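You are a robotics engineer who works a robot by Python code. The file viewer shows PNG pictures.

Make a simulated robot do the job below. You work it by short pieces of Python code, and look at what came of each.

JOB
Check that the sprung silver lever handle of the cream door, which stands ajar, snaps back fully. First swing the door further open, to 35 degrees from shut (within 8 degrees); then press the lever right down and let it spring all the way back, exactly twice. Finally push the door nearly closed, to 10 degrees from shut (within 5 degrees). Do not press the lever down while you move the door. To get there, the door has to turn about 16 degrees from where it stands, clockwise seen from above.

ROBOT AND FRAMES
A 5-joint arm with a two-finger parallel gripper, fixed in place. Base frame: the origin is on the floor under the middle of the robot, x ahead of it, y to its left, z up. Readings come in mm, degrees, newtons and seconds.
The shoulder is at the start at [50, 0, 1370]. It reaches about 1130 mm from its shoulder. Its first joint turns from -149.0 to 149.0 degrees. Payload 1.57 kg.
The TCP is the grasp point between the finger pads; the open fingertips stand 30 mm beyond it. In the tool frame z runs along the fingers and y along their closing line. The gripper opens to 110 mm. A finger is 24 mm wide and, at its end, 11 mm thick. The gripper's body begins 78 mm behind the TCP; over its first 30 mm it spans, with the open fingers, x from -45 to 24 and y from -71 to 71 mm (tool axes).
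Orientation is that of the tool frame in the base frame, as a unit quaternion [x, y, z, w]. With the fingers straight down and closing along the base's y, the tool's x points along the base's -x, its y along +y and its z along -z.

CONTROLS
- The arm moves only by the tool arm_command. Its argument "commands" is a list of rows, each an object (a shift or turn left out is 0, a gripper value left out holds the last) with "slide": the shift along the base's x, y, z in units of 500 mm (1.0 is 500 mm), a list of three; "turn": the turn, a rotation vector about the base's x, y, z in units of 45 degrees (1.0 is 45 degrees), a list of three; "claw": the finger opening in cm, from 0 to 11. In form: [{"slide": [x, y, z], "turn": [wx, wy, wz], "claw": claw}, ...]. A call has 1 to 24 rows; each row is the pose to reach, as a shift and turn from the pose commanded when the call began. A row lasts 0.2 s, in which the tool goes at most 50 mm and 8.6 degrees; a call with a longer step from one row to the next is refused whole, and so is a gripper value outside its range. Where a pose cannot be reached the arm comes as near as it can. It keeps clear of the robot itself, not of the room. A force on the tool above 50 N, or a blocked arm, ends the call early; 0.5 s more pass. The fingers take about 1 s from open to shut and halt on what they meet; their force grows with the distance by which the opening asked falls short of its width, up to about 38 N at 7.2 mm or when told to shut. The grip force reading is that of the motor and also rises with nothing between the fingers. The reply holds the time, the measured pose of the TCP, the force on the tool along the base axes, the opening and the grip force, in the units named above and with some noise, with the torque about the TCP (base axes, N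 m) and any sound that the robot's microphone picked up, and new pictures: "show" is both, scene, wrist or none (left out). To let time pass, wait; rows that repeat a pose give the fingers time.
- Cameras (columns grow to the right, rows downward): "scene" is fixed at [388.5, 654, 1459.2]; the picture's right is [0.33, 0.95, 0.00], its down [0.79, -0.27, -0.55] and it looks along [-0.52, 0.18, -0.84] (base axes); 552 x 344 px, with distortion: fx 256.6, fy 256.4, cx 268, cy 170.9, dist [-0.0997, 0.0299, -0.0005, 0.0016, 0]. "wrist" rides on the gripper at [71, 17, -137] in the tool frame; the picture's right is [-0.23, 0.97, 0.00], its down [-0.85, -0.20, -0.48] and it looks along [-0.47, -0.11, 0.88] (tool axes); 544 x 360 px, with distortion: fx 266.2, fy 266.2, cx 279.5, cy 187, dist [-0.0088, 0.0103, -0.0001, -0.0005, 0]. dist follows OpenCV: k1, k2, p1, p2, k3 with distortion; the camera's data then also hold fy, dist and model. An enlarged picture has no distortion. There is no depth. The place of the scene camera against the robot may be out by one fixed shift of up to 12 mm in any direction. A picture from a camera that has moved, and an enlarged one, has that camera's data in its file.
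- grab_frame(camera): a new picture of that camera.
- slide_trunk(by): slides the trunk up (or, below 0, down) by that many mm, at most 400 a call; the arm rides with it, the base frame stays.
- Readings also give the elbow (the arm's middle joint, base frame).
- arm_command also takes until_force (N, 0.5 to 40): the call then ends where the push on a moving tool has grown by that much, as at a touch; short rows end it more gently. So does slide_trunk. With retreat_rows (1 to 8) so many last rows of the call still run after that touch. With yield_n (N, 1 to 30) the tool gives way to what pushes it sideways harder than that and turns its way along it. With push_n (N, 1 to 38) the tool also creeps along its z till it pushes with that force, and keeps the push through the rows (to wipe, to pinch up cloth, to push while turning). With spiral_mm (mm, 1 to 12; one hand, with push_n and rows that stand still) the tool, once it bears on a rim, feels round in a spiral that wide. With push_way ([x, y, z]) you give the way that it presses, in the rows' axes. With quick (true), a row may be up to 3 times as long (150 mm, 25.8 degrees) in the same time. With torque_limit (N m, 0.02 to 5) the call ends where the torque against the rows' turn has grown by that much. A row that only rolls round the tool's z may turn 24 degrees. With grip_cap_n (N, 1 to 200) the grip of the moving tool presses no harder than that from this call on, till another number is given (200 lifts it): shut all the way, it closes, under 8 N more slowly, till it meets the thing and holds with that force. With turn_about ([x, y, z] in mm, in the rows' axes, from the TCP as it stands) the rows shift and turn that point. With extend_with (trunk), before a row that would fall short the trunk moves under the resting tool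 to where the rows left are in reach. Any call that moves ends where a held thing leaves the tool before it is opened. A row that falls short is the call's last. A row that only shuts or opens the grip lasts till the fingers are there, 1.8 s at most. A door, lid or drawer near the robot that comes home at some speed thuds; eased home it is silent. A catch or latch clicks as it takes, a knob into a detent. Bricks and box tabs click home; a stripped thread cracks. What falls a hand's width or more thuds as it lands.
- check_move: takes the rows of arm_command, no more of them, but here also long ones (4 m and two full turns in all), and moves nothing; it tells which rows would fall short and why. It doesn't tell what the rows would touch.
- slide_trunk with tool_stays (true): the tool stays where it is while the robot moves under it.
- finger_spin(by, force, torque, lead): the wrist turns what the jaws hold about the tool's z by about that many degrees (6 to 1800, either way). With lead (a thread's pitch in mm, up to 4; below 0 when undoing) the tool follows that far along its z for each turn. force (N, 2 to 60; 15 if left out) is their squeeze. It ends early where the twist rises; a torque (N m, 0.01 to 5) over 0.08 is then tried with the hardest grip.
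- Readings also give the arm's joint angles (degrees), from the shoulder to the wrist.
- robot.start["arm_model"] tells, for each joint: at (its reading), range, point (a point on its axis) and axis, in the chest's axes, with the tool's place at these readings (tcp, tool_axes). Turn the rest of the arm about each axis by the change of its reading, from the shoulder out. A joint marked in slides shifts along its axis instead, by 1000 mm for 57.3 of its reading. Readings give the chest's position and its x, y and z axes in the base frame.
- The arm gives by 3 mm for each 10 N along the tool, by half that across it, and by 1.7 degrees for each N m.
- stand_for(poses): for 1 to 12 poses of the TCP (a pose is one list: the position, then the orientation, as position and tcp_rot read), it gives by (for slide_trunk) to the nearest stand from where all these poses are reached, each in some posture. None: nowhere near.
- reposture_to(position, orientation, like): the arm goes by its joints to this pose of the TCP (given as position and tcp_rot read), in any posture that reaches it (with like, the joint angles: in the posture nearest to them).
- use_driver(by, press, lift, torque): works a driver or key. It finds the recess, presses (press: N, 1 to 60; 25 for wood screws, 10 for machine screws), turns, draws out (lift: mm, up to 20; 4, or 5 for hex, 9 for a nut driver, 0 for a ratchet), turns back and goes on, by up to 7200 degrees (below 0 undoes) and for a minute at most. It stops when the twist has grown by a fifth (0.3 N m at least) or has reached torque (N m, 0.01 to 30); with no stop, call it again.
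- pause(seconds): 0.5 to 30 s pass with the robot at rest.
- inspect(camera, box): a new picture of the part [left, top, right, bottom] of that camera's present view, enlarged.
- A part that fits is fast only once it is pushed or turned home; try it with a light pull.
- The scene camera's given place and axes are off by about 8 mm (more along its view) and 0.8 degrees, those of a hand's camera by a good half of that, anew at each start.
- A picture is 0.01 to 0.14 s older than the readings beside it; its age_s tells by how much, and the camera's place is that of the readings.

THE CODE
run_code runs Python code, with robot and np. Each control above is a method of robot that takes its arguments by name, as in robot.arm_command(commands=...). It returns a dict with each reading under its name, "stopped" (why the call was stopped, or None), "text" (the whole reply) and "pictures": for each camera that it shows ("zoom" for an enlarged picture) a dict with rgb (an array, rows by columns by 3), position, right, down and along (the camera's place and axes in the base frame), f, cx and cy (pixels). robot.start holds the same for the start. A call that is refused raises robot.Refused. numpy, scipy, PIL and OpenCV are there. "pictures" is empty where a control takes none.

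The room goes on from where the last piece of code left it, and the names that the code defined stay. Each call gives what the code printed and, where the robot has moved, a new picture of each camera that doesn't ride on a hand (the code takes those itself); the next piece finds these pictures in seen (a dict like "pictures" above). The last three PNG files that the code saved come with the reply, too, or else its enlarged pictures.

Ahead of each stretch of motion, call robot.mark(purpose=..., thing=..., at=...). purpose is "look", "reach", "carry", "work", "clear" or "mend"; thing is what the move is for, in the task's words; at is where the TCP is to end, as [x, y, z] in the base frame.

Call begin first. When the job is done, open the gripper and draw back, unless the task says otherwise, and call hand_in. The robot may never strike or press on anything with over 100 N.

Request:
begin()

```text
The code runs in /workdir/runs/start0.
t: 0.0
position: [-96.2, 626.4, 1132.0]
tcp_rot: [0.001, 1.0, 0.0, 0.0]
ft_force: [-0.2, 0.2, 0.1]
moment: [0.01, -0.04, 0.02]
gripper_width: 110.2
grasp_force: 0.1
joint angles: [-103.2, 0.0, 0.0, 7.0, 0.0, -90.0, 103.2]
elbow: [-73.3, 527.8, 1369.0]
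trunk travel left (down, up): [-865.0, 105.0]
chest position: [-0.6, 0.5, 1370.6]
chest axes: [[1.0, 0.0, 0.0003], [0.0, 1.0, -0.0001], [-0.0003, 0.0001, 1.0]]
at 0 s; pictures: scene
```

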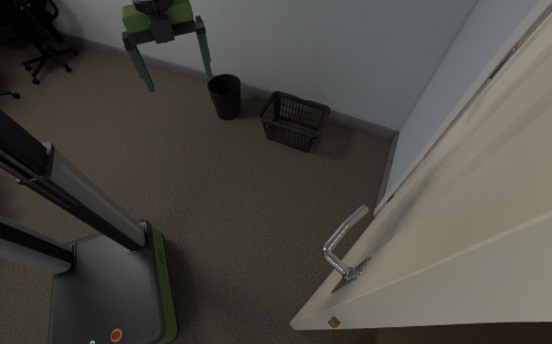

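```python
import json
s=robot.start
for k,v in s.items():
    if k!='pictures': print(k, v)
for k,p in s['pictures'].items():
    print(k,{a:b for a,b in p.items() if a!='rgb'})
from PIL import Image
r=robot.grab_frame(camera='wrist')
w=r['pictures']['wrist']
print({a:b for a,b in w.items() if a!='rgb'})
Image.fromarray(w['rgb']).resize((1088,720),Image.LANCZOS).save('w0.png')
r=robot.grab_frame(camera='scene')
sc=r['pictures']['scene']
Image.fromarray(sc['rgb']).resize((1656,1032),Image.LANCZOS).save('s0.png')
```

```text
stopped None
text t: 0.0
position: [-96.2, 626.4, 1132.0]
tcp_rot: [0.001, 1.0, 0.0, 0.0]
ft_force: [-0.2, 0.2, 0.1]
moment: [0.01, -0.04, 0.02]
gripper_width: 110.2
grasp_force: 0.1
joint angles: [-103.2, 0.0, 0.0, 7.0, 0.0, -90.0, 103.2]
elbow: [-73.3, 527.8, 1369.0]
trunk travel left (down, up): [-865.0, 105.0]
chest position: [-0.6, 0.5, 1370.6]
chest axes: [[1.0, 0.0, 0.0003], [0.0, 1.0, -0.0001], [-0.0003, 0.0001, 1.0]]
t 0.0
position [-96.2, 626.4, 1132.0]
tcp_rot [0.001, 1.0, 0.0, 0.0]
ft_force [-0.2, 0.2, 0.1]
moment [0.01, -0.04, 0.02]
gripper_width 110.2
grasp_force 0.1
joint angles [-103.2, 0.0, 0.0, 7.0, 0.0, -90.0, 103.2]
elbow [-73.3, 527.8, 1369.0]
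trunk travel left (down, up) [-865.0, 105.0]
chest position [-0.6, 0.5, 1370.6]
chest axes [[1.0, 0.0, 0.0003], [0.0, 1.0, -0.0001], [-0.0003, 0.0001, 1.0]]
arm_model {'at': [-103.15, 0.0, 0.0, 7.03, 0.0, -90.0, 103.15], 'range': [[-147.0, 147.0], [0.0, 0.0], [0.0, 0.0], [0.0, 22.0], [-164.0, 164.0], [-115.0, 115.0], [-172.0, 172.0]], 'point': [[50.3, -0.1, -109.9], [50.4, -0.1, 0.1], [-40.7, 389.4, 0.2], [-73.1, 528.3, 0.2], [-73.1, 528.3, 0.2], [-95.9, 625.7, 0.2], [-95.9, 625.7, -64.8]], 'axis': [[-0.0003, 0.0001, -1.0], [0.0, 0.0, 0.0], [0.0, 0.0, 0.0], [-0.2275, 0.9738, 0.0001], [-0.2275, 0.9738, 0.0001], [0.9738, 0.2275, -0.0003], [-0.0003, 0.0001, -1.0]], 'slides': [False, False, False, True, False, False, False], 'tcp': [-95.9, 625.7, -237.8], 'tool_axes': [[-1.0, 0.0, 0.0003], [0.0, 1.0, 0.0001], [-0.0003, 0.0001, -1.0]]}
scene {'position': array([ 388.5,  654. , 1459.2]), 'right': array([0.3252, 0.9456, 0.    ]), 'down': array([ 0.7927, -0.2726, -0.5452]), 'along': array([-0.5156,  0.1773, -0.8383]), 'f': 256.6, 'cx': 268.0, 'cy': 170.9, 'fy': 256.4, 'dist': array([-0.0997,  0.0299, -0.0005,  0.0016,  0.    ]), 'model': 'radial', 'age_s': 0.069}
wrist {'position': array([-168.7,  641.7, 1269.7]), 'right': array([ 0.2283,  0.9736, -0.0022]), 'down': array([ 0.8556, -0.1994,  0.4777]), 'along': array([ 0.4647, -0.1108, -0.8785]), 'f': 266.2, 'cx': 279.5, 'cy': 187.0, 'fy': 266.2, 'dist': array([-0.0088,  0.0103, -0.0001, -0.0005,  0.    ]), 'model': 'radial', 'age_s': 0.073}
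{'position': array([-168.7,  641.7, 1269.7]), 'right': array([ 0.2283,  0.9736, -0.0022]), 'down': array([ 0.8556, -0.1994,  0.4777]), 'along': array([ 0.4647, -0.1108, -0.8785]), 'f': 266.2, 'cx': 279.5, 'cy': 187.0, 'fy': 266.2, 'dist': array([-0.0088,  0.0103, -0.0001, -0.0005,  0.    ]), 'model': 'radial', 'age_s': 0.073}
at 0 s; pictures: w0.png, s0.png
```

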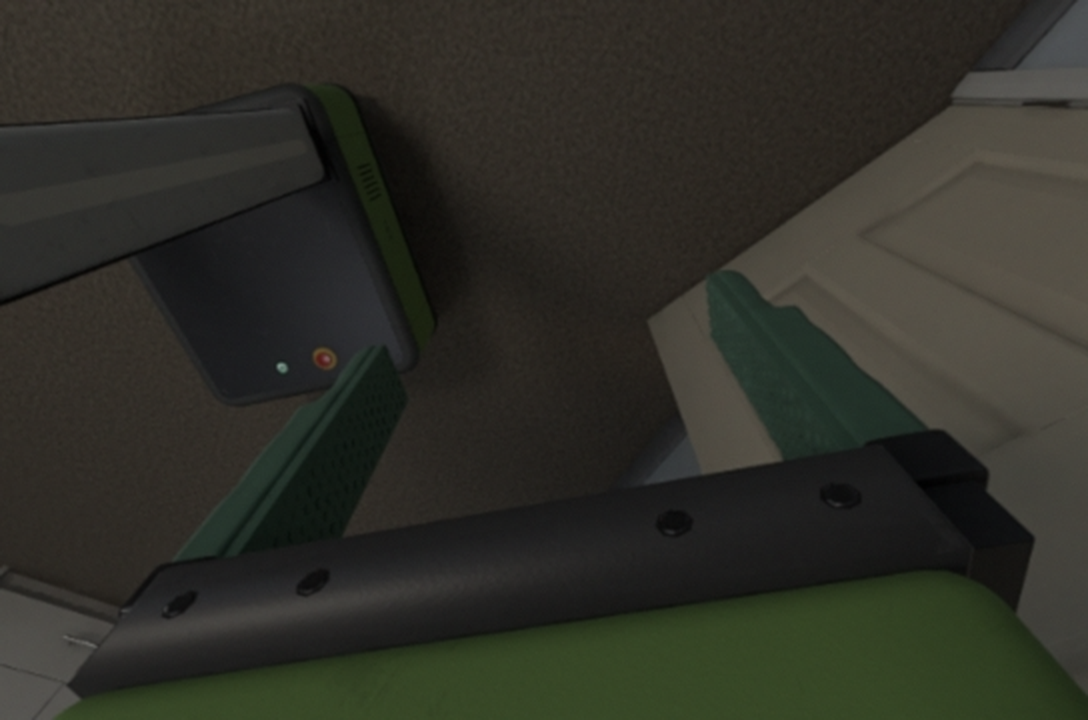

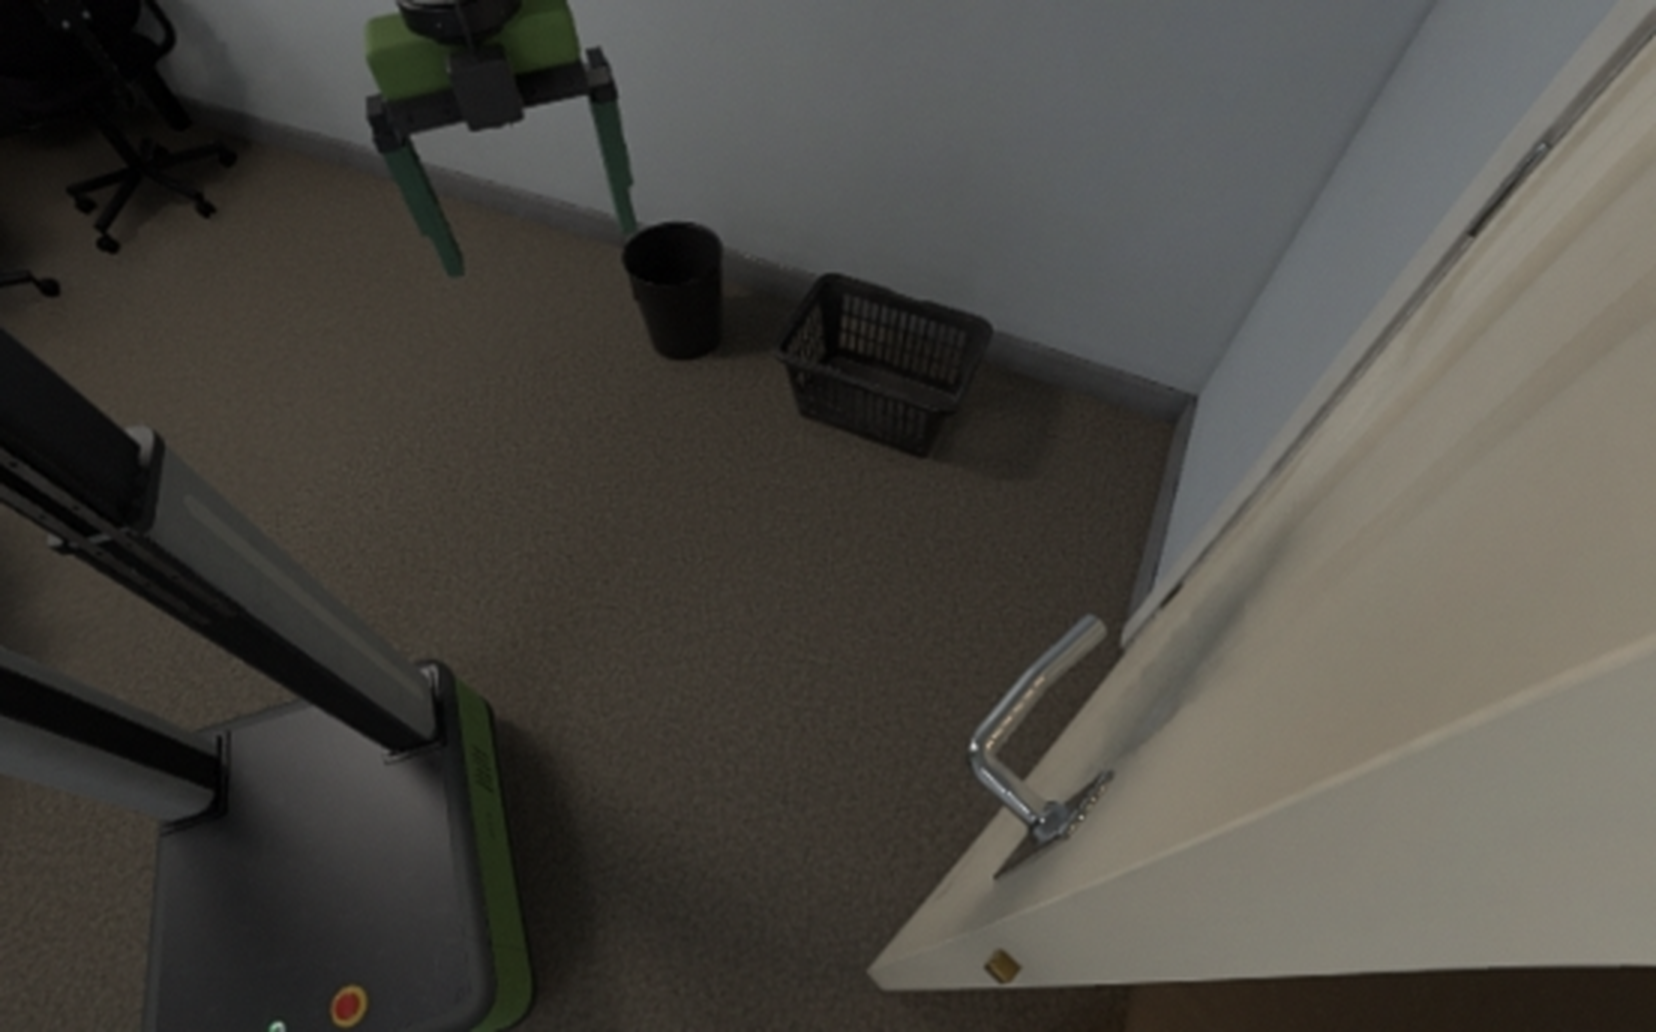

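```python
import cv2
def zoom(cam,box,name,gain=1.0,scale=2):
    r=robot.inspect(camera=cam,box=box)
    z=r['pictures']['zoom']
    im=np.clip(255*(z['rgb']/255.0)**(1/gain),0,255).astype(np.uint8)
    I=Image.fromarray(im); I=I.resize((I.width*scale,I.height*scale),Image.LANCZOS); I.save(name)
    print(name,z['rgb'].shape,{a:b for a,b in z.items() if a!='rgb'})
    return z
z1=zoom('scene',[280,190,410,340],'z1.png',1.3)
z2=zoom('scene',[340,110,440,240],'z2.png',1.5)
z3=zoom('wrist',[300,0,544,250],'z3.png',1.6)
```

```text
z1.png (347, 552, 3) {'position': array([ 388.5,  654. , 1459.2]), 'right': array([0.3252, 0.9456, 0.    ]), 'down': array([ 0.7927, -0.2726, -0.5452]), 'along': array([-0.5156,  0.1773, -0.8383]), 'f': 551.4, 'cx': 100.8, 'cy': -41.1, 'age_s': 0.069}
z2.png (347, 552, 3) {'position': array([ 388.5,  654. , 1459.2]), 'right': array([0.3252, 0.9456, 0.    ]), 'down': array([ 0.7927, -0.2726, -0.5452]), 'along': array([-0.5156,  0.1773, -0.8383]), 'f': 653.0, 'cx': -45.3, 'cy': 161.9, 'age_s': 0.069}
z3.png (358, 544, 3) {'position': array([-168.7,  641.7, 1269.7]), 'right': array([ 0.2283,  0.9736, -0.0022]), 'down': array([ 0.8556, -0.1994,  0.4777]), 'along': array([ 0.4647, -0.1108, -0.8785]), 'f': 381.0, 'cx': 134.1, 'cy': 267.9, 'age_s': 0.073}
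at 0 s; pictures: z1.png, z2.png, z3.png
```

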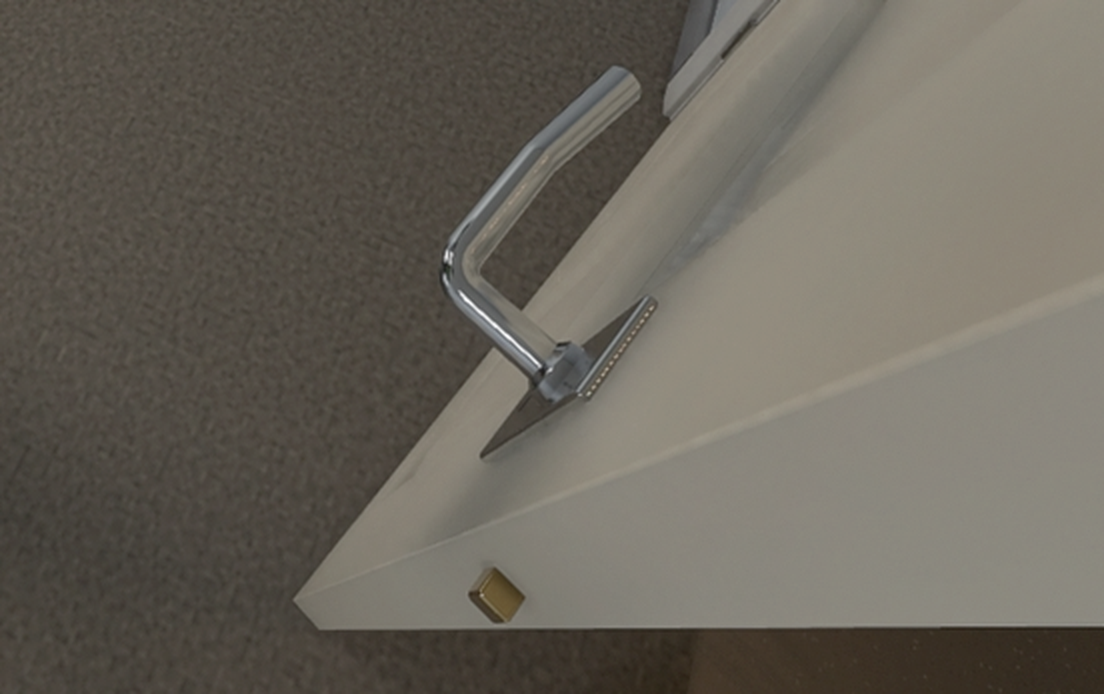

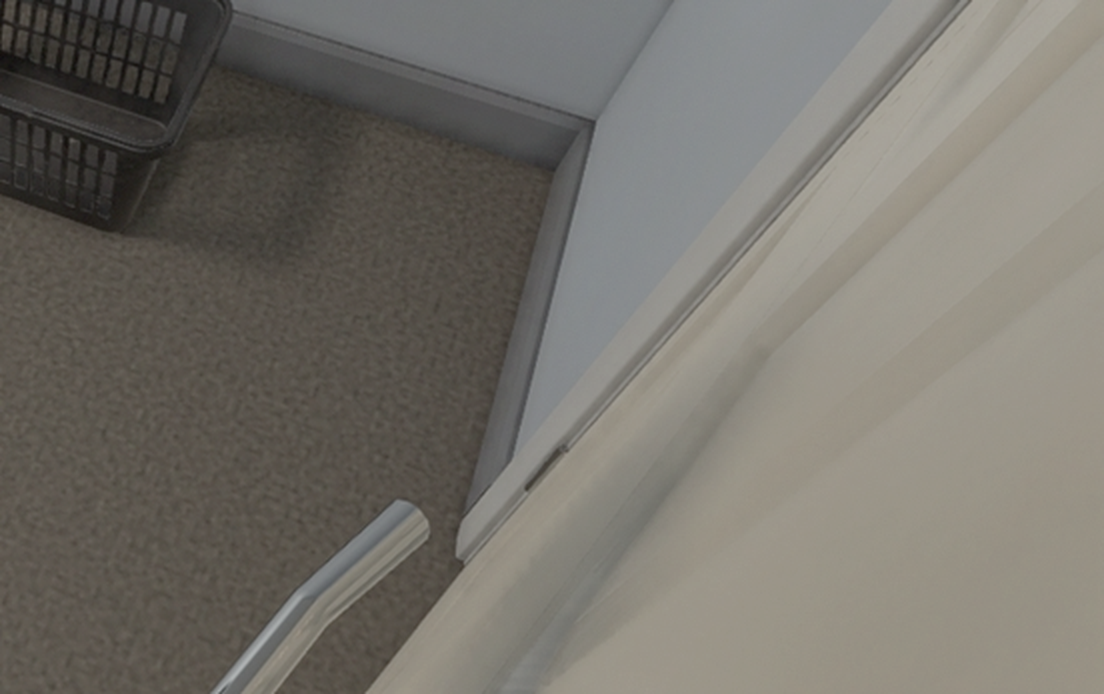

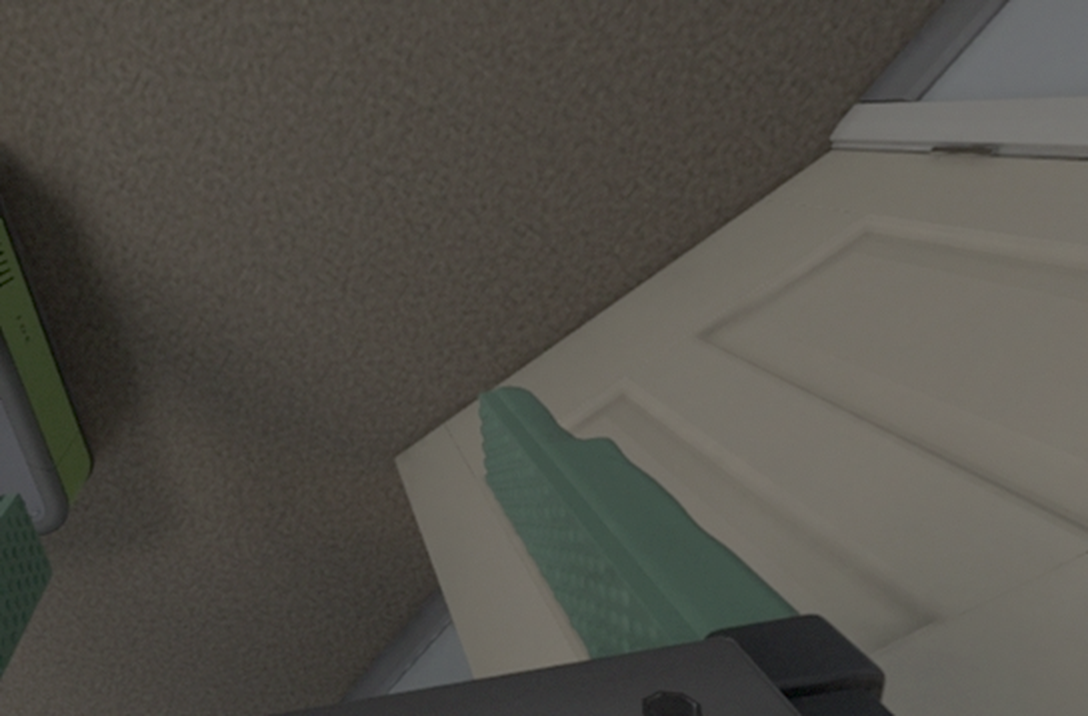

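```python
np.set_printoptions(precision=1,suppress=True)
def ray(p,u,v,scale=1):
    u=(u+0.5)/scale-0.5; v=(v+0.5)/scale-0.5
    if 'dist' in p and p.get('dist') is not None:
        K=np.array([[p['f'],0,p['cx']],[0,p.get('fy',p['f']),p['cy']],[0,0,1]])
        x,y=cv2.undistortPoints(np.array([[[u,v]]],float),K,np.array(p['dist'],float))[0,0]
    else:
        x=(u-p['cx'])/p['f']; y=(v-p['cy'])/p['f']
    d=np.array(p['right'])*x+np.array(p['down'])*y+np.array(p['along'])
    return np.array(p['position'],float),d/np.linalg.norm(d)
def onz(p,u,v,z,scale=1):
    o,d=ray(p,u,v,scale); return o+d*(z-o[2])/d[2]
def proj(p,X):
    X=np.array(X,float)-p['position']
    x,y,z=X@p['right'],X@p['down'],X@p['along']; x/=z;y/=z
    if p.get('dist') is not None:
        k1,k2,p1,p2,k3=p['dist']; r2=x*x+y*y; f=1+k1*r2+k2*r2*r2+k3*r2**3
        x,y=x*f+2*p1*x*y+p2*(r2+2*x*x), y*f+p1*(r2+2*y*y)+2*p2*x*y
    return np.array([p['f']*x+p['cx'],p.get('fy',p['f'])*y+p['cy']])
def tri(rays):
    A=np.zeros((3,3));b=np.zeros(3)
    for o,d in rays:
        M=np.eye(3)-np.outer(d,d);A+=M;b+=M@o
    X=np.linalg.solve(A,b)
    return X,[np.linalg.norm(np.cross(X-o,d)) for o,d in rays]
def ang(a,b): return np.degrees(np.arctan2(b[1]-a[1],b[0]-a[0]))
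a=onz(z1,294,600,8,2);b=onz(z1,320,629,8,2);h=onz(z1,668,122,8,2)
print('scene door',a,b,h,ang(h,a),np.linalg.norm(a-h),np.linalg.norm(a-b))
w1=onz(z2,553,170,0,2);w2=onz(z2,464,515,0,2);w3=onz(z2,220,67,0,2)
print('wall',w1,w2,w3,ang(w1,w2),ang(w1,w3))
a2=onz(z3,395,459,8,2);h2=onz(z3,832,150,8,2)
print('wrist door',a2,h2,ang(h2,a2),np.linalg.norm(a2-h2))
v1=onz(z3,944,0,0,2);v2=onz(z3,860,100,0,2);v3=onz(z3,437,590,0,2);v4=onz(z3,340,700,0,2)
print(v1,v2,v3,v4,ang(v1,v4),ang(v1,v2))
print(tri([ray(z1,294,600,2),ray(z3,395,459,2)]),tri([ray(z1,668,122,2),ray(z3,832,150,2)]))
for z in (900,950,1000,1050,1100):
    print(z,'rose',onz(z1,570,375,z,2),'bend',onz(z1,455,272,z,2),'tip',onz(z1,627,80,z,2),'latch',onz(z1,495,595,z,2))
```

```text
scene door [390.4 762.2   8. ] [425.1 779.3   8. ] [  30.3 1467.6    8. ] -62.957865055499404 792.0266442254284 38.75789809538147
wall [-458.3 1927.     0. ] [ -27.8 1510.4    0. ] [-798.5 1563.5    0. ] -44.06167904394025 -133.0979737514627
wrist door [397. 738.   8.] [  55.8 1439.9    8. ] -64.07882109914199 780.380218566905
[-101. 1573.    0.] [  -1.5 1476.9    0. ] [695.6 777.2   0. ] [927.2 539.4   0. ] -45.14792212157732 -43.989812445358375
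(array([390.4, 748.9,  23.4]), [np.float64(12.041083642701738), np.float64(12.041083642701821)]) (array([  46.2, 1424.3,   57.8]), [np.float64(13.570550474696983), np.float64(13.57055047469714)])
900 rose [347.1 853.6 900. ] bend [285.4 823.3 900. ] tip [221.6 959.5 900. ] latch [415.8 778.5 900. ]
950 rose [350.8 835.8 950. ] bend [294.6 808.2 950. ] tip [236.5 932.2 950. ] latch [413.3 767.4 950. ]
1000 rose [ 354.5  817.9 1000. ] bend [ 303.8  793.  1000. ] tip [ 251.4  904.9 1000. ] latch [ 410.9  756.3 1000. ]
1050 rose [ 358.2  800.1 1050. ] bend [ 313.1  777.9 1050. ] tip [ 266.4  877.6 1050. ] latch [ 408.5  745.1 1050. ]
1100 rose [ 361.9  782.2 1100. ] bend [ 322.3  762.7 1100. ] tip [ 281.3  850.2 1100. ] latch [ 406.  734. 1100.]
at 0 s; pictures: none, as the robot has not moved
```

```python
from scipy.spatial.transform import Rotation as Ro
z4=zoom('scene',[315,200,385,300],'z4.png',1.3)
z5=zoom('scene',[280,295,360,340],'z5.png',1.3)
def toolR(az):
    z=np.array([np.cos(np.radians(az)),np.sin(np.radians(az)),0]); x=np.array([z[1],-z[0],0]); y=np.cross(z,x)
    return Ro.from_matrix(np.c_[x,y,z])
print(toolR(26.5).as_matrix())
poses=[[191,815,990,*toolR(26.5).as_quat()],[280,860,990,*toolR(26.5).as_quat()],[102,811,990,*toolR(10.5).as_quat()],[367,897,990,*toolR(35.5).as_quat()]]
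print(robot.stand_for(poses=[[float(x) for x in p] for p in poses])['text'])
poses.append([102,811,920,*toolR(10.5).as_quat()])
print(robot.stand_for(poses=[[float(x) for x in p] for p in poses])['text'])
print(robot.check_move(commands=[{'slide':[0,0,-d/500]} for d in (10,20,30,40,50,60,80,100,150,200)])['text'])
print(robot.check_move(commands=[{'slide':[0,0,d/500]} for d in (10,20,30,40,50,60,80,100)])['text'])
```

```text
z4.png (347, 552, 3) {'position': array([ 388.5,  654. , 1459.2]), 'right': array([0.3, 0.9, 0. ]), 'down': array([ 0.8, -0.3, -0.5]), 'along': array([-0.5,  0.2, -0.8]), 'f': 842.0, 'cx': -1.4, 'cy': -96.1, 'age_s': 0.069}
z5.png (347, 552, 3) {'position': array([ 388.5,  654. , 1459.2]), 'right': array([0.3, 0.9, 0. ]), 'down': array([ 0.8, -0.3, -0.5]), 'along': array([-0.5,  0.2, -0.8]), 'f': 1678.7, 'cx': -79.9, 'cy': -826.1, 'age_s': 0.069}
[[ 0.4  0.   0.9]
 [-0.9  0.   0.4]
 [ 0.  -1.   0. ]]
by: None
by: None
would fall short: row 1, 2, 3, 4, 5, 6, 7, 8, 9, 10 (row 1: the arm can't take that pose from this posture; short by 10.0 mm and 0.0 degrees; the last pose is in reach with the trunk moved by -200.0 mm; with extend_with the robot looks for a place from which the rows are in reach)
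would fall short: row 1, 2, 3, 4, 5, 6, 7, 8 (row 1: the arm can't take that pose from this posture; short by 10.0 mm and 0.0 degrees; the last pose is in reach with the trunk moved by 100.0 mm; with extend_with the robot looks for a place from which the rows are in reach)
at 0 s; pictures: scene, z4.png, z5.png
```

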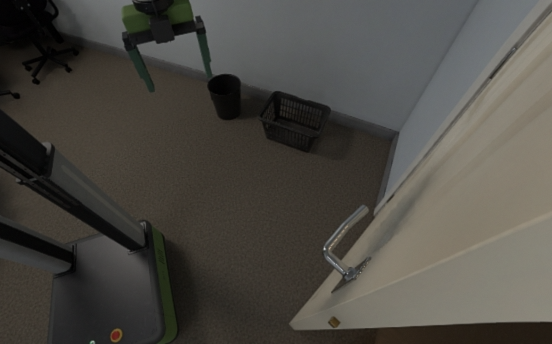

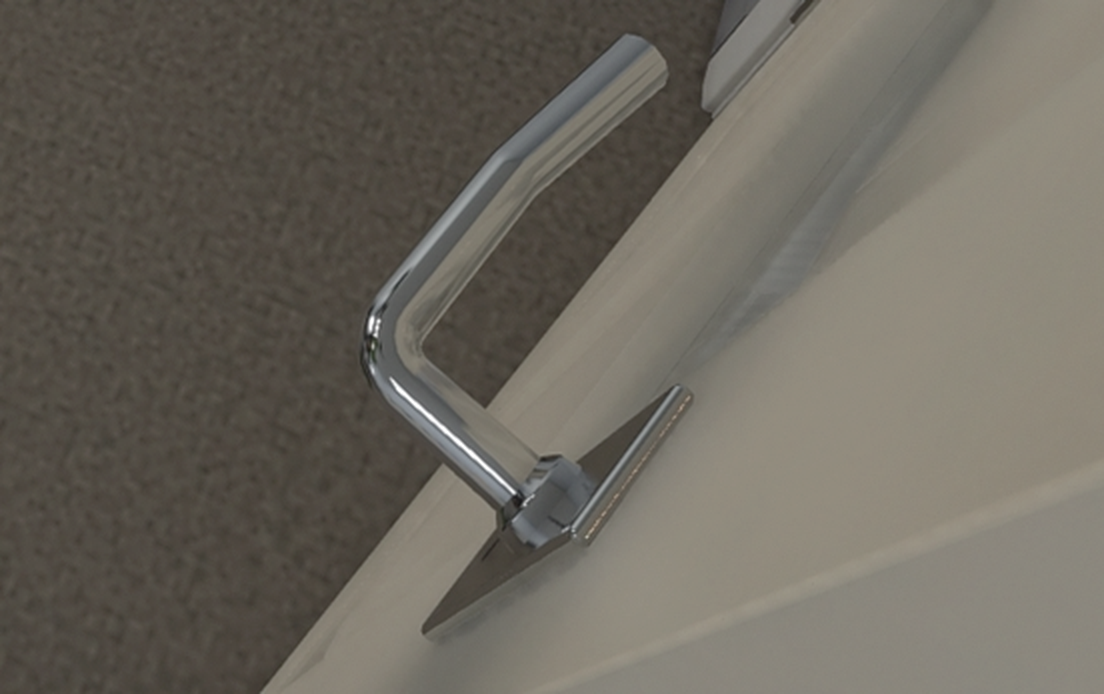

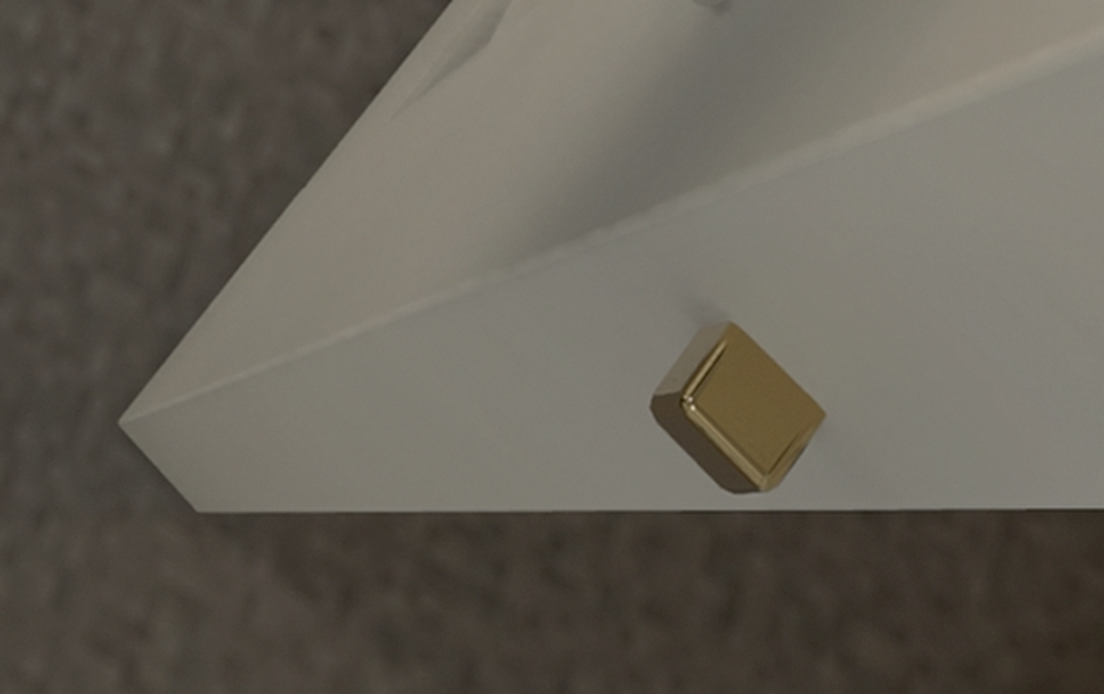

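```python
np.set_printoptions(precision=3,suppress=True)
from scipy.ndimage import gaussian_filter, map_coordinates
def fitedge(p,A,B,scale=2,half=5,n=60,sign=0,sig=1.0):
    g=gaussian_filter(p['rgb'].astype(float).mean(2),sig)
    A=(np.array(A,float)+.5)/scale-.5;B=(np.array(B,float)+.5)/scale-.5
    t=(B-A)/np.linalg.norm(B-A);nn=np.array([-t[1],t[0]]);P=[]
    ss=np.arange(-half,half+.01,.1)
    for k in np.linspace(0,1,n):
        c=A+(B-A)*k
        pr=sum(map_coordinates(g,[c[1]+ss*nn[1]+j*t[1],c[0]+ss*nn[0]+j*t[0]],order=3,mode='nearest') for j in (-2,-1,0,1,2))
        d=np.gradient(pr); d=np.abs(d) if sign==0 else d*sign
        P.append(c+nn*ss[np.argmax(d)])
    P=np.array(P); keep=np.ones(len(P),bool)
    for it in range(5):
        m=P[keep].mean(0);_,_,V=np.linalg.svd(P[keep]-m);res=(P-m)@V[1];keep=np.abs(res)<max(2*res[keep].std(),.15)
    a=m+V[0]*((A-m)@V[0]);b=m+V[0]*((B-m)@V[0])
    return a,b,res[keep].std()
def plane(p,a,b):
    n=np.cross(ray(p,*a)[1],ray(p,*b)[1]);return n/np.linalg.norm(n)
L=[(z1,fitedge(z1,(330,629),(1095,626))),(z5,fitedge(z5,(210,511),(1095,509))),(z1,fitedge(z1,(320,593),(1095,292),sign=-1)),(z5,fitedge(z5,(150,417),(1095,52),sign=-1)),(z2,fitedge(z2,(520,452),(885,5)))]
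N=[]
for p,(a_,b_,sd) in L:
    n_=plane(p,a_,b_);N.append(n_);print(a_*2,b_*2,sd,n_,np.degrees(n_[2]))
_,S,V=np.linalg.svd(np.array(N));up=V[2]*np.sign(V[2][2]);print(up,S)
Rc=Ro.from_rotvec(np.cross(up,[0,0,1]))
def fix(p):
    q=dict(p)
    for k in('right','down','along'): q[k]=Rc.apply(p[k])
    return q
Z1,Z2,Z4,Z5=map(fix,(z1,z2,z4,z5))
a=onz(Z5,119,423,8,2);b=onz(Z5,198,511,8,2);h=onz(Z4,712,120,8,2)
print(a,b,h,ang(h,a),np.linalg.norm(a-h),np.linalg.norm(a-b))
w1=onz(Z2,553,170,0,2);w2=onz(Z2,464,515,0,2);w3=onz(Z2,220,67,0,2)
print('wall',w1,w2,w3,ang(w1,w2),ang(w1,w3))
ud=(a-h)/np.linalg.norm(a-h); nd=np.array([ud[1],-ud[0],0])
def loc(X): return np.array([(X-a)@ud,(X-a)@nd]).round(1)
for z in (950,1000,1025,1050,1075,1100):
    print(z,'latchbase',loc(onz(Z5,731,321,z,2)),loc(onz(Z5,826,413,z,2)),'plate',loc(onz(Z4,693,397,z,2)),loc(onz(Z4,588,544,z,2)),'neck',loc(onz(Z4,520,487,z,2)),'bar',loc(onz(Z4,405,315,z,2)),loc(onz(Z4,518,172,z,2)),'tip',loc(onz(Z4,648,58,z,2)), onz(Z4,518,172,z,2))
```

```text
[329.501 628.713] [1094.499  625.31 ] 0.08513037084496977 [ 0.947 -0.322 -0.004] -0.21277489096387286
[209.504 511.493] [1094.497  507.687] 0.1042573693767156 [ 0.947 -0.322 -0.004] -0.2221508379184832
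[318.612 590.164] [1095.761  294.817] 0.3114891376476016 [ 1.    -0.023 -0.   ] -0.016239514582245235
[148.011 412.552] [1095.855   55.093] 0.2948688553976746 [ 1.    -0.025 -0.001] -0.03356247714247722
[518.651 450.798] [886.267   5.961] 0.05675962973156083 [0.897 0.443 0.006] 0.31842611614958316
[-0.    -0.012  1.   ] [2.147 0.623 0.   ]
[389.955 743.937   8.   ] [424.587 761.04    8.   ] [  34.047 1446.602    8.   ] -63.13723850262513 787.6597632024043 38.62530642128399
wall [-449.526 1896.015    0.   ] [ -24.912 1486.604    0.   ] [-789.702 1538.953    0.   ] -43.955706432096626 -133.6125747575518
950 latchbase [-12.4 -22.5] [-12.6 -37.4] plate [-145.5  -14.6] [-90.4 -14.9] neck [-89.8   7.4] bar [-106.5   60.2] [-167.4   61.7] tip [-229.2   53.7] [259.241 865.366 950.   ]
1000 latchbase [ -3.4 -16.2] [ -3.5 -29.6] plate [-123.4   -9. ] [-73.7  -9.4] neck [-73.1  10.7] bar [-88.3  58.4] [-143.1   59.8] tip [-198.8   52.5] [ 271.934  844.611 1000.   ]
1025 latchbase [  1.1 -13. ] [  1.  -25.7] plate [-112.4   -6.2] [-65.4  -6.6] neck [-64.8  12.4] bar [-79.1  57.5] [-131.    58.8] tip [-183.7   51.9] [ 278.28   834.234 1025.   ]
1050 latchbase [ 5.6 -9.9] [  5.5 -21.8] plate [-101.3   -3.5] [-57.   -3.8] neck [-56.5  14.1] bar [-70.   56.6] [-118.9   57.9] tip [-168.5   51.4] [ 284.626  823.856 1050.   ]
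1075 latchbase [10.2 -6.7] [ 10.1 -17.9] plate [-90.3  -0.7] [-48.7  -1. ] neck [-48.2  15.8] bar [-60.8  55.7] [-106.8   56.9] tip [-153.4   50.8] [ 290.972  813.479 1075.   ]
1100 latchbase [14.7 -3.5] [ 14.6 -14. ] plate [-79.2   2.1] [-40.3   1.8] neck [-39.9  17.5] bar [-51.7  54.9] [-94.6  55.9] tip [-138.2   50.2] [ 297.318  803.102 1100.   ]
at 0 s; pictures: none, as the robot has not moved
```

```python
M=robot.start['arm_model']
def fk(q,chest):
    R=Ro.identity();t=np.zeros(3)
    for i in range(7):
        ax=np.array(M['axis'][i],float)
        if not ax.any(): continue
        ax/=np.linalg.norm(ax);d=q[i]-M['at'][i];pt=np.array(M['point'][i])
        if M['slides'][i]: Ri=Ro.identity();ti=ax*d*1000/57.3
        else: Ri=Ro.from_rotvec(ax*np.radians(d));ti=pt-Ri.apply(pt)
        t=t+R.apply(ti);R=R*Ri
    return np.array(chest)+t+R.apply(M['tcp']), R*Ro.from_matrix(np.array(M['tool_axes']).T)
from scipy.optimize import least_squares
def ik(P,R,chest,q0):
    idx=[0,3,4,5,6]
    def f(x):
        q=np.zeros(7);q[idx]=x;p,r=fk(q,chest)
        return np.r_[p-P,(r*R.inv()).as_rotvec()*200]
    s=least_squares(f,np.array(q0,float)[idx]);q=np.zeros(7);q[idx]=s.x
    return q,np.abs(s.fun).max()
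LT=238.0
def handR(az,ztcp,zw,roll=0):
    # level hand heading az, pitched so that the wrist is at height zw, rolled about its own z
    R=toolR(az); pitch=np.arcsin((ztcp-zw)/LT)
    return R*Ro.from_rotvec([pitch,0,0])*Ro.from_rotvec([0,0,np.radians(roll)])
print(fk(s['joint angles'],s['chest position'])[0])
chest=np.array(s['chest position'])+[0,0,-380]
G=np.array([272,846,1010.]);Ppre=G+nd*105;Ppre[2]=1005
Rpre=handR(26.7,Ppre[2],chest[2]);print(Ppre,Rpre.as_matrix())
qpre,e=ik(Ppre,Rpre,chest,[-95,0,0,10,-90,-70,0]);print(qpre,e)
q0=np.array(s['joint angles'])
def ease(n,ramp=3):
    v=np.array([min(1,(i+.5)/ramp,(n-i-.5)/ramp) for i in range(n)]);return np.cumsum(v)/v.sum()
path=[fk(q0+(qpre-q0)*k,chest) for k in ease(20)]
pp,rp=fk(q0,chest)
for p,r_ in path:
    print(p.round(0),round(np.linalg.norm(p-pp),1),round(np.degrees((r_*rp.inv()).magnitude()),1),loc(p));pp,rp=p,r_
```

```text
[ -96.927  625.562 1132.8  ]
[ 178.33   798.555 1005.   ] [[ 0.449  0.054  0.892]
 [-0.893  0.027  0.448]
 [ 0.    -0.998  0.061]]
[-96.899   0.      0.     10.11  -93.673 -70.239   1.234] 0.08178579955421603
[-93. 628. 753.] 4.7 1.3 [-114.6  483.1]
[-81. 635. 753.] 14.1 4.0 [-115.3  469.1]
[-60. 646. 755.] 23.5 6.7 [-116.2  445.7]
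[-36. 659. 760.] 28.1 8.1 [-117.   417.9]
[-12. 672. 767.] 28.0 8.2 [-117.7  390.7]
[ 12. 685. 776.] 27.9 8.3 [-118.2  364.3]
[ 34. 697. 787.] 27.7 8.4 [-118.7  338.9]
[ 55. 708. 799.] 27.5 8.5 [-119.3  314.6]
[ 76. 719. 814.] 27.2 8.6 [-119.9  291.7]
[ 94. 729. 830.] 26.9 8.6 [-120.8  270.4]
[111. 739. 848.] 26.5 8.7 [-121.8  250.6]
[127. 749. 867.] 26.1 8.8 [-123.2  232.7]
[140. 758. 887.] 25.7 8.9 [-125.   216.7]
[152. 766. 908.] 25.2 9.0 [-127.3  202.6]
[161. 774. 929.] 24.7 9.1 [-130.   190.5]
[169. 781. 951.] 24.2 9.2 [-133.3  180.4]
[174. 788. 973.] 23.6 9.3 [-137.3  172.4]
[177. 794. 991.] 19.2 7.8 [-141.   167.2]
[ 178.  797. 1002.] 11.3 4.7 [-143.5  164.8]
[ 178.  799. 1005.] 3.7 1.6 [-144.3  164.1]
at 0 s; pictures: none, as the robot has not moved
```

```python
def rows(poses,P0,R0,claw=None):
    out=[]
    for i,(p,r_) in enumerate(poses):
        d={'slide':[float(x) for x in (np.array(p)-P0)/500],'turn':[float(x) for x in np.degrees((r_*R0.inv()).as_rotvec())/45]}
        if claw is not None: d['claw']=float(claw[i] if np.ndim(claw) else claw)
        out.append(d)
    return out
def pose(r): return np.array(r['position'],float),Ro.from_quat(r['tcp_rot'])
def save(p,name,gain=1.3,scale=2):
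    im=np.clip(255*(p['rgb']/255.0)**(1/gain),0,255).astype(np.uint8)
    I=Image.fromarray(im); I.resize((I.width*scale,I.height*scale),Image.LANCZOS).save(name)
robot.mark(purpose='reach',thing='silver lever handle',at=[272,846,1010])
r=robot.slide_trunk(by=-380);print(r['text'])
P0,R0=pose(r);q0=np.array(r['joint angles']);chest=np.array(r['chest position'])
off=P0-fk(q0,chest)[0];print(off)
ks=ease(23)
path=[fk(q0+(qpre-q0)*k,chest+off) for k in ks]
cm=rows(path,P0,R0,claw=7.0)
c=robot.check_move(commands=cm);print(c['text'])
if 'fall short' not in c['text']:
    r=robot.arm_command(commands=cm,show='wrist');print(r['text'])
    wA=r['pictures']['wrist'];save(wA,'wA.png')
    print(path[-1][0],path[-1][1].as_quat())
```

```text
t: 4.8
position: [-96.2, 626.2, 751.5]
tcp_rot: [0.001, 1.0, 0.0, 0.0]
ft_force: [-0.8, -0.3, 0.2]
moment: [0.01, -0.01, -0.01]
gripper_width: 110.2
grasp_force: 0.1
joint angles: [-103.2, 0.0, 0.0, 7.0, 0.0, -90.0, 103.2]
elbow: [-72.2, 530.3, 989.1]
trunk travel left (down, up): [-485.0, 485.0]
chest position: [-0.8, -0.1, 989.5]
chest axes: [[1.0, 0.0, 0.0003], [0.0, 1.0, -0.0001], [-0.0003, 0.0001, 1.0]]
[ 0.927  1.238 -0.2  ]
every row is in reach
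t: 9.7
position: [177.8, 798.0, 1003.8]
tcp_rot: [-0.583, 0.36, -0.382, 0.62]
ft_force: [-0.2, 0.1, -0.5]
moment: [0.05, 0.04, -0.01]
gripper_width: 69.8
grasp_force: 0.0
joint angles: [-96.9, 0.0, 0.0, 10.2, -93.6, -70.5, 1.2]
elbow: [-24.2, 591.8, 988.8]
joints allow a turn about the tool's z of: [170.0, -170.0]
trunk travel left (down, up): [-485.0, 485.0]
chest position: [-0.7, -0.1, 989.8]
chest axes: [[1.0, 0.0, 0.0003], [0.0, 1.0, -0.0001], [-0.0003, 0.0001, 1.0]]
[ 179.057  799.193 1003.777] [-0.584  0.36  -0.382  0.62 ]
at 10 s; pictures: scene, wA.png
```

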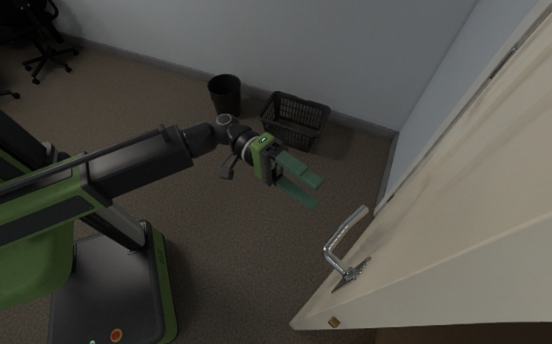

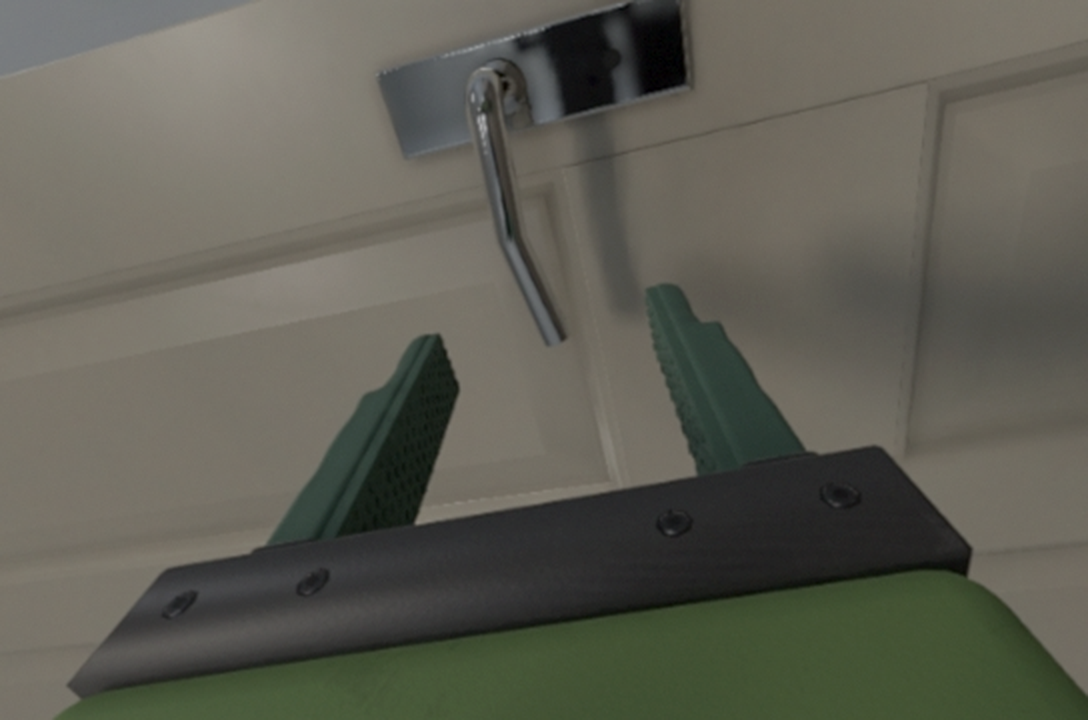

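```python
rA=r
zA=zoom('wrist',[180,0,360,185],'zA.png',1.5)
zB=zoom('scene',[265,150,385,300],'zB.png',1.5)
zC=zoom('scene',[285,165,335,215],'zC.png',1.5)
```

```text
zA.png (358, 544, 3) {'position': array([ 88.6, 674.9, 979.6]), 'right': array([-0.048,  0.228, -0.972]), 'down': array([-0.819,  0.548,  0.169]), 'along': array([0.571, 0.805, 0.161]), 'f': 515.0, 'cx': 290.1, 'cy': 362.2, 'age_s': 0.073}
zB.png (347, 552, 3) {'position': array([ 388.5,  654. , 1459.2]), 'right': array([0.325, 0.946, 0.   ]), 'down': array([ 0.793, -0.273, -0.545]), 'along': array([-0.516,  0.177, -0.838]), 'f': 569.4, 'cx': 144.3, 'cy': 47.2, 'age_s': 0.07}
zC.png (347, 552, 3) {'position': array([ 388.5,  654. , 1459.2]), 'right': array([0.325, 0.946, 0.   ]), 'down': array([ 0.793, -0.273, -0.545]), 'along': array([-0.516,  0.177, -0.838]), 'f': 1761.7, 'cx': -14.7, 'cy': 40.5, 'age_s': 0.07}
at 10 s; pictures: zA.png, zB.png, zC.png
```

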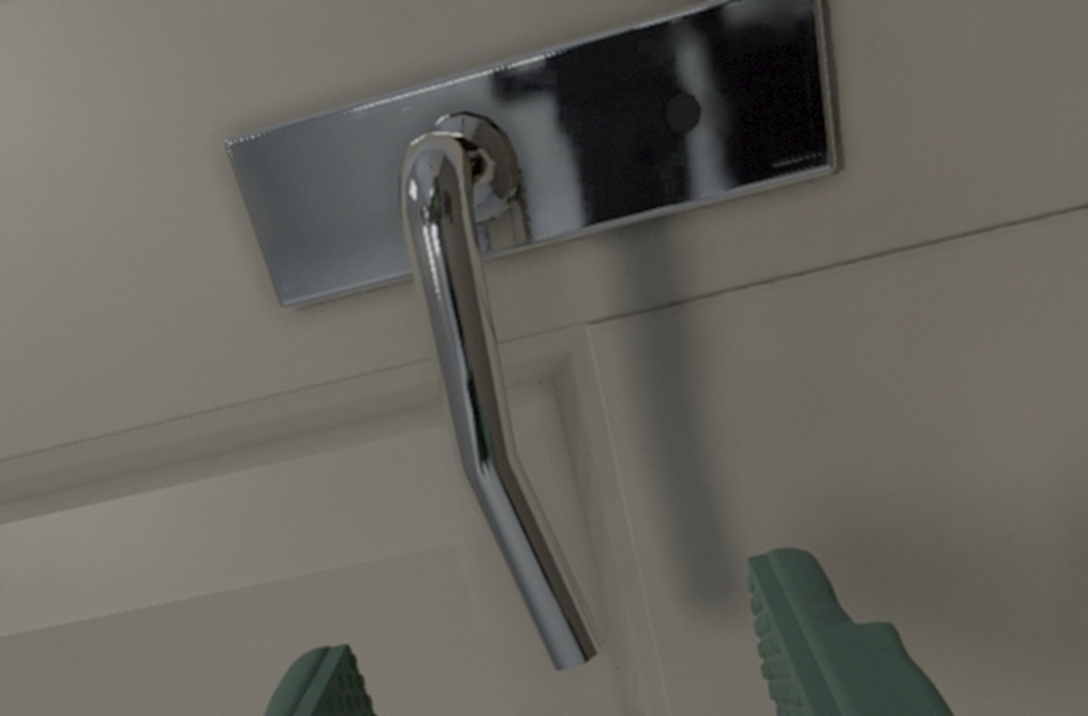

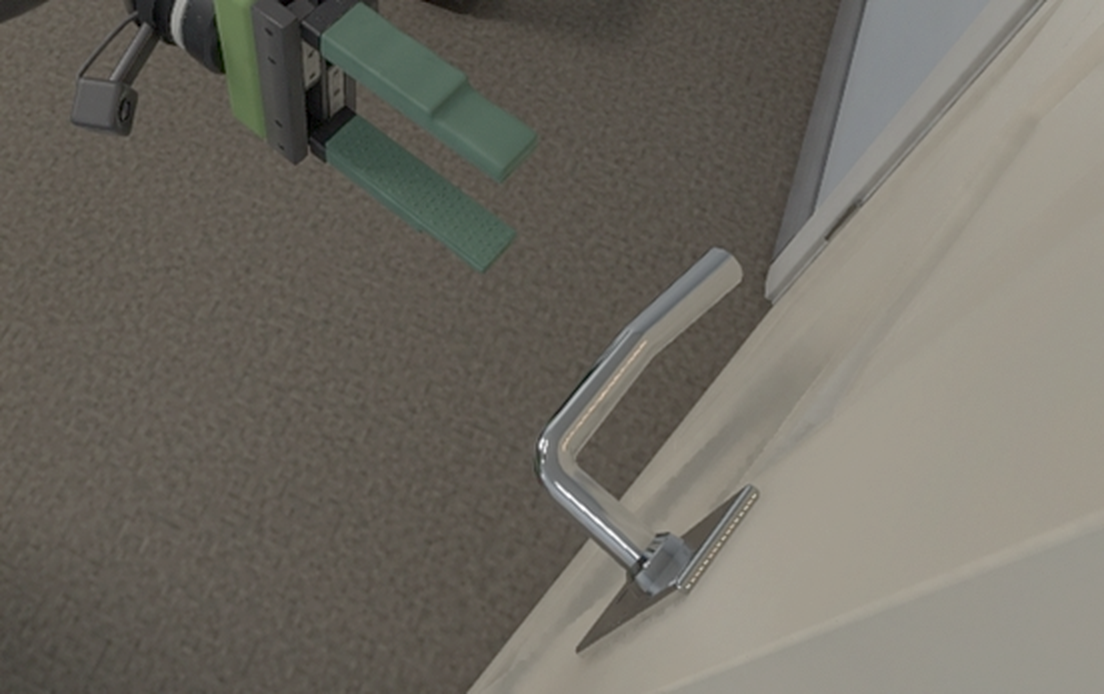

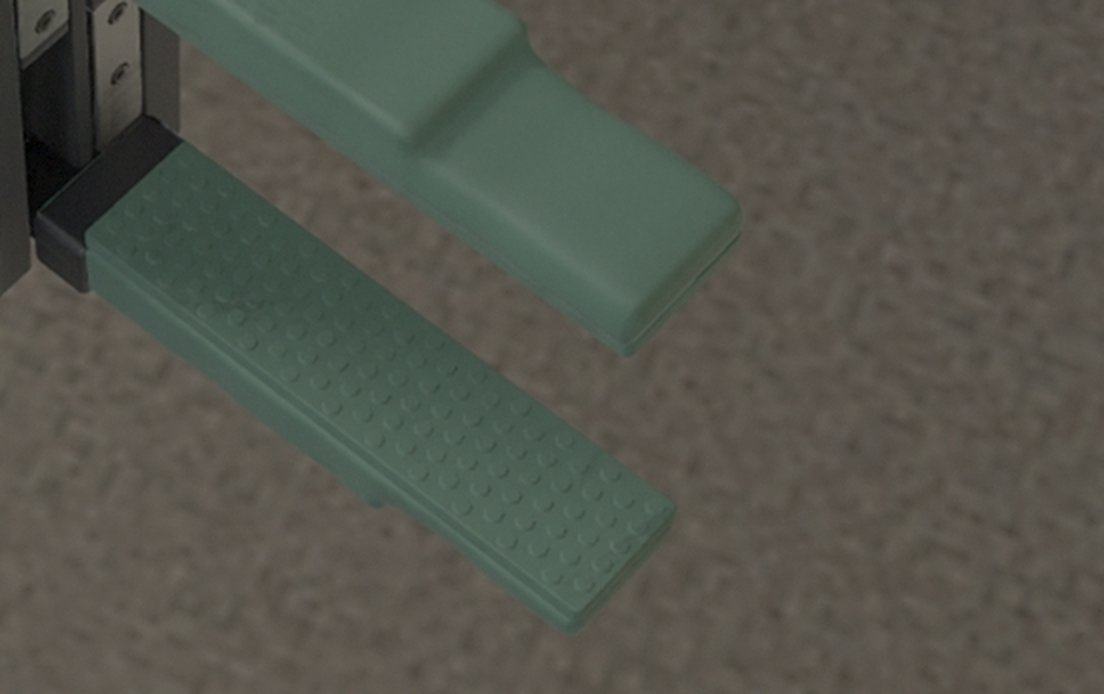

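```python
ZB=fix(zB);ZC=fix(zC)
np.set_printoptions(precision=1,suppress=True)
PA,RA=pose(rA)
for nm,t_,sp,wp in [('low near',[12,35,30],(577,618),(750,558)),('up near',[12,-35,30],(628,358),(348,645))]:
    X=PA+RA.apply(t_); T=tri([ray(ZC,*sp,2),ray(zA,*wp,2)])
    print(nm,X,'tri',T,'scene on z',onz(ZC,*sp,X[2],2),'wrist proj',proj(zA,X)*2+.5)
X=PA+RA.apply([-12,35,30]);print(X,onz(ZC,678,506,X[2],2))
for nm,sp,wp in [('plate top edge side',(574,533),(227,144)),('plate top hinge side',(678,384),(281,305)),('neck',(512,480),(466,168)),('kink',(518,172),(491,468)),('tip',(648,58),(578,660))]:
    T=tri([ray(Z4,*sp,2),ray(zA,*wp,2)]);print(nm,T,loc(T[0]))
def onplane(p,u,v,X0,n,scale=2):
    o,d=ray(p,u,v,scale);return o+d*((X0-o)@n)/(d@n)
for dd in (60,64):
  for uv in [(436,190),(447,270),(465,360),(491,468),(533,560),(578,660)]:
    X=onplane(zA,*uv,a+nd*dd,nd);print(dd,uv,X,loc(X))
print(np.linalg.norm(onplane(zA,437,360,a+nd*62,nd)-onplane(zA,497,348,a+nd*62,nd)))
for uv in [(227,144),(281,305),(836,170),(682,112),(473,166)]:
    X=onplane(zA,*uv,a+nd*3,nd);print(uv,X,loc(X))
```

```text
low near [211.8 801.7 970.7] tri (array([210.1, 805.1, 974.7]), [np.float64(0.9444164834908818), np.float64(0.9444164834910131)]) scene on z [209.4 805.7 970.7] wrist proj [772.1 526.2]
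up near [ 208.1  799.7 1040.5] tri (array([ 205.5,  803.8, 1046.4]), [np.float64(0.21071873135691102), np.float64(0.2107187313568224)]) scene on z [ 202.7  806.  1040.5] wrist proj [370.5 614.3]
[201.1 823.1 970.7] [197.6 827.8 970.7]
plate top edge side (array([ 366. ,  783.9, 1084.7]), [np.float64(1.2019004742399189), np.float64(1.2019004742399622)]) [-46.5   3.3]
plate top hinge side (array([ 347.1,  819.2, 1084.8]), [np.float64(0.4417436806357167), np.float64(0.4417436806356261)]) [-86.5   4.2]
neck (array([ 347. ,  796.2, 1024.3]), [np.float64(0.9890232181191628), np.float64(0.9890232181190179)]) [-66.1  14.7]
kink (array([ 279.1,  832.8, 1029.1]), [np.float64(0.34287631985953293), np.float64(0.34287631985959033)]) [-129.4   58.8]
tip (array([ 259.6,  886.1, 1021.6]), [np.float64(0.01208890628338321), np.float64(0.012088906283222239)]) [-185.7   52. ]
60 (436, 190) [ 304.5  779.9 1024.8] [-70.7  60. ]
60 (447, 270) [ 297.6  793.5 1026.9] [-85.9  60. ]
60 (465, 360) [ 289.1  810.2 1028.3] [-104.7   60. ]
60 (491, 468) [ 278.   832.3 1029.1] [-129.4   60. ]
60 (533, 560) [ 267.1  853.8 1025. ] [-153.5   60. ]
60 (578, 660) [ 254.1  879.3 1020.2] [-182.1   60. ]
64 (436, 190) [ 300.9  778.1 1024. ] [-70.8  64. ]
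64 (447, 270) [ 294.1  791.5 1026.1] [-85.7  64. ]
64 (465, 360) [ 285.8  807.9 1027.5] [-104.2   64. ]
64 (491, 468) [ 274.8  829.6 1028.2] [-128.5   64. ]
64 (533, 560) [ 264.1  850.8 1024.2] [-152.2   64. ]
64 (578, 660) [ 251.4  875.9 1019.6] [-180.4   64. ]
13.832801789182064
(227, 144) [ 365.8  785.1 1085.2] [-47.6   3. ]
(281, 305) [ 348.   820.2 1085.5] [-87.   3.]
(836, 170) [347.4 821.3 935.4] [-88.2   3. ]
(682, 112) [357.  802.4 970.7] [-67.1   3. ]
(473, 166) [ 357.1  802.1 1024.6] [-66.7   3. ]
at 10 s; pictures: none, as the robot has not moved
```

```python
ZW=988.9
Pc,Rcmd=path[-1]
def go(poses,claw=None,check=True,**kw):
    global Pc,Rcmd,r
    cm=rows(poses,Pc,Rcmd,claw)
    if check:
        c=robot.check_move(commands=cm)
        if 'fall short' in c['text']: print(c['text']);return None
    r=robot.arm_command(commands=cm,**kw)
    if r['stopped']: Pc,Rcmd=pose(r)
    else: Pc,Rcmd=poses[-1]
    print('\n'.join(l for l in r['text'].split('\n') if not l.startswith(('chest','trunk t','elbow','joints allow'))));print('aim',poses[-1][0])
    return r
AZ0=np.degrees(np.arctan2(-nd[1],-nd[0]));print(AZ0)
S0=a+ud*(-62.4);S0[2]=1019.5
G=S0-ud*82+nd*56.5+[0,0,2.0];print(G)
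ks=ease(7,2)
ps=[]
for k in ks:
    p=Pc+(G-Pc)*k;ps.append((p,handR(AZ0,p[2],ZW,-8*k)))
robot.mark(purpose='reach',thing='silver lever handle',at=[float(x) for x in G])
go(ps,claw=7-2.8*ks,show='wrist')
wB=r['pictures']['wrist'];save(wB,'wB.png',1.5)
zD=zoom('scene',[305,185,385,295],'zD.png',1.5)
```

```text
26.862761497374876
[ 274.3  847.2 1021.5]
t: 11.6
position: [272.9, 846.6, 1022.3]
tcp_rot: [-0.582, 0.305, -0.44, 0.612]
ft_force: [0.2, 0.0, 0.9]
moment: [0.0, 0.04, -0.01]
gripper_width: 43.0
grasp_force: 0.0
joint angles: [-89.0, 0.0, 0.0, 12.7, -98.9, -62.5, -3.9]
aim [ 274.3  847.2 1021.5]
zD.png (347, 552, 3) {'position': array([ 388.5,  654. , 1459.2]), 'right': array([0.3, 0.9, 0. ]), 'down': array([ 0.8, -0.3, -0.5]), 'along': array([-0.5,  0.2, -0.8]), 'f': 771.3, 'cx': 37.4, 'cy': -42.7, 'age_s': 0.084}
at 12 s; pictures: scene, wB.png, zD.png
```

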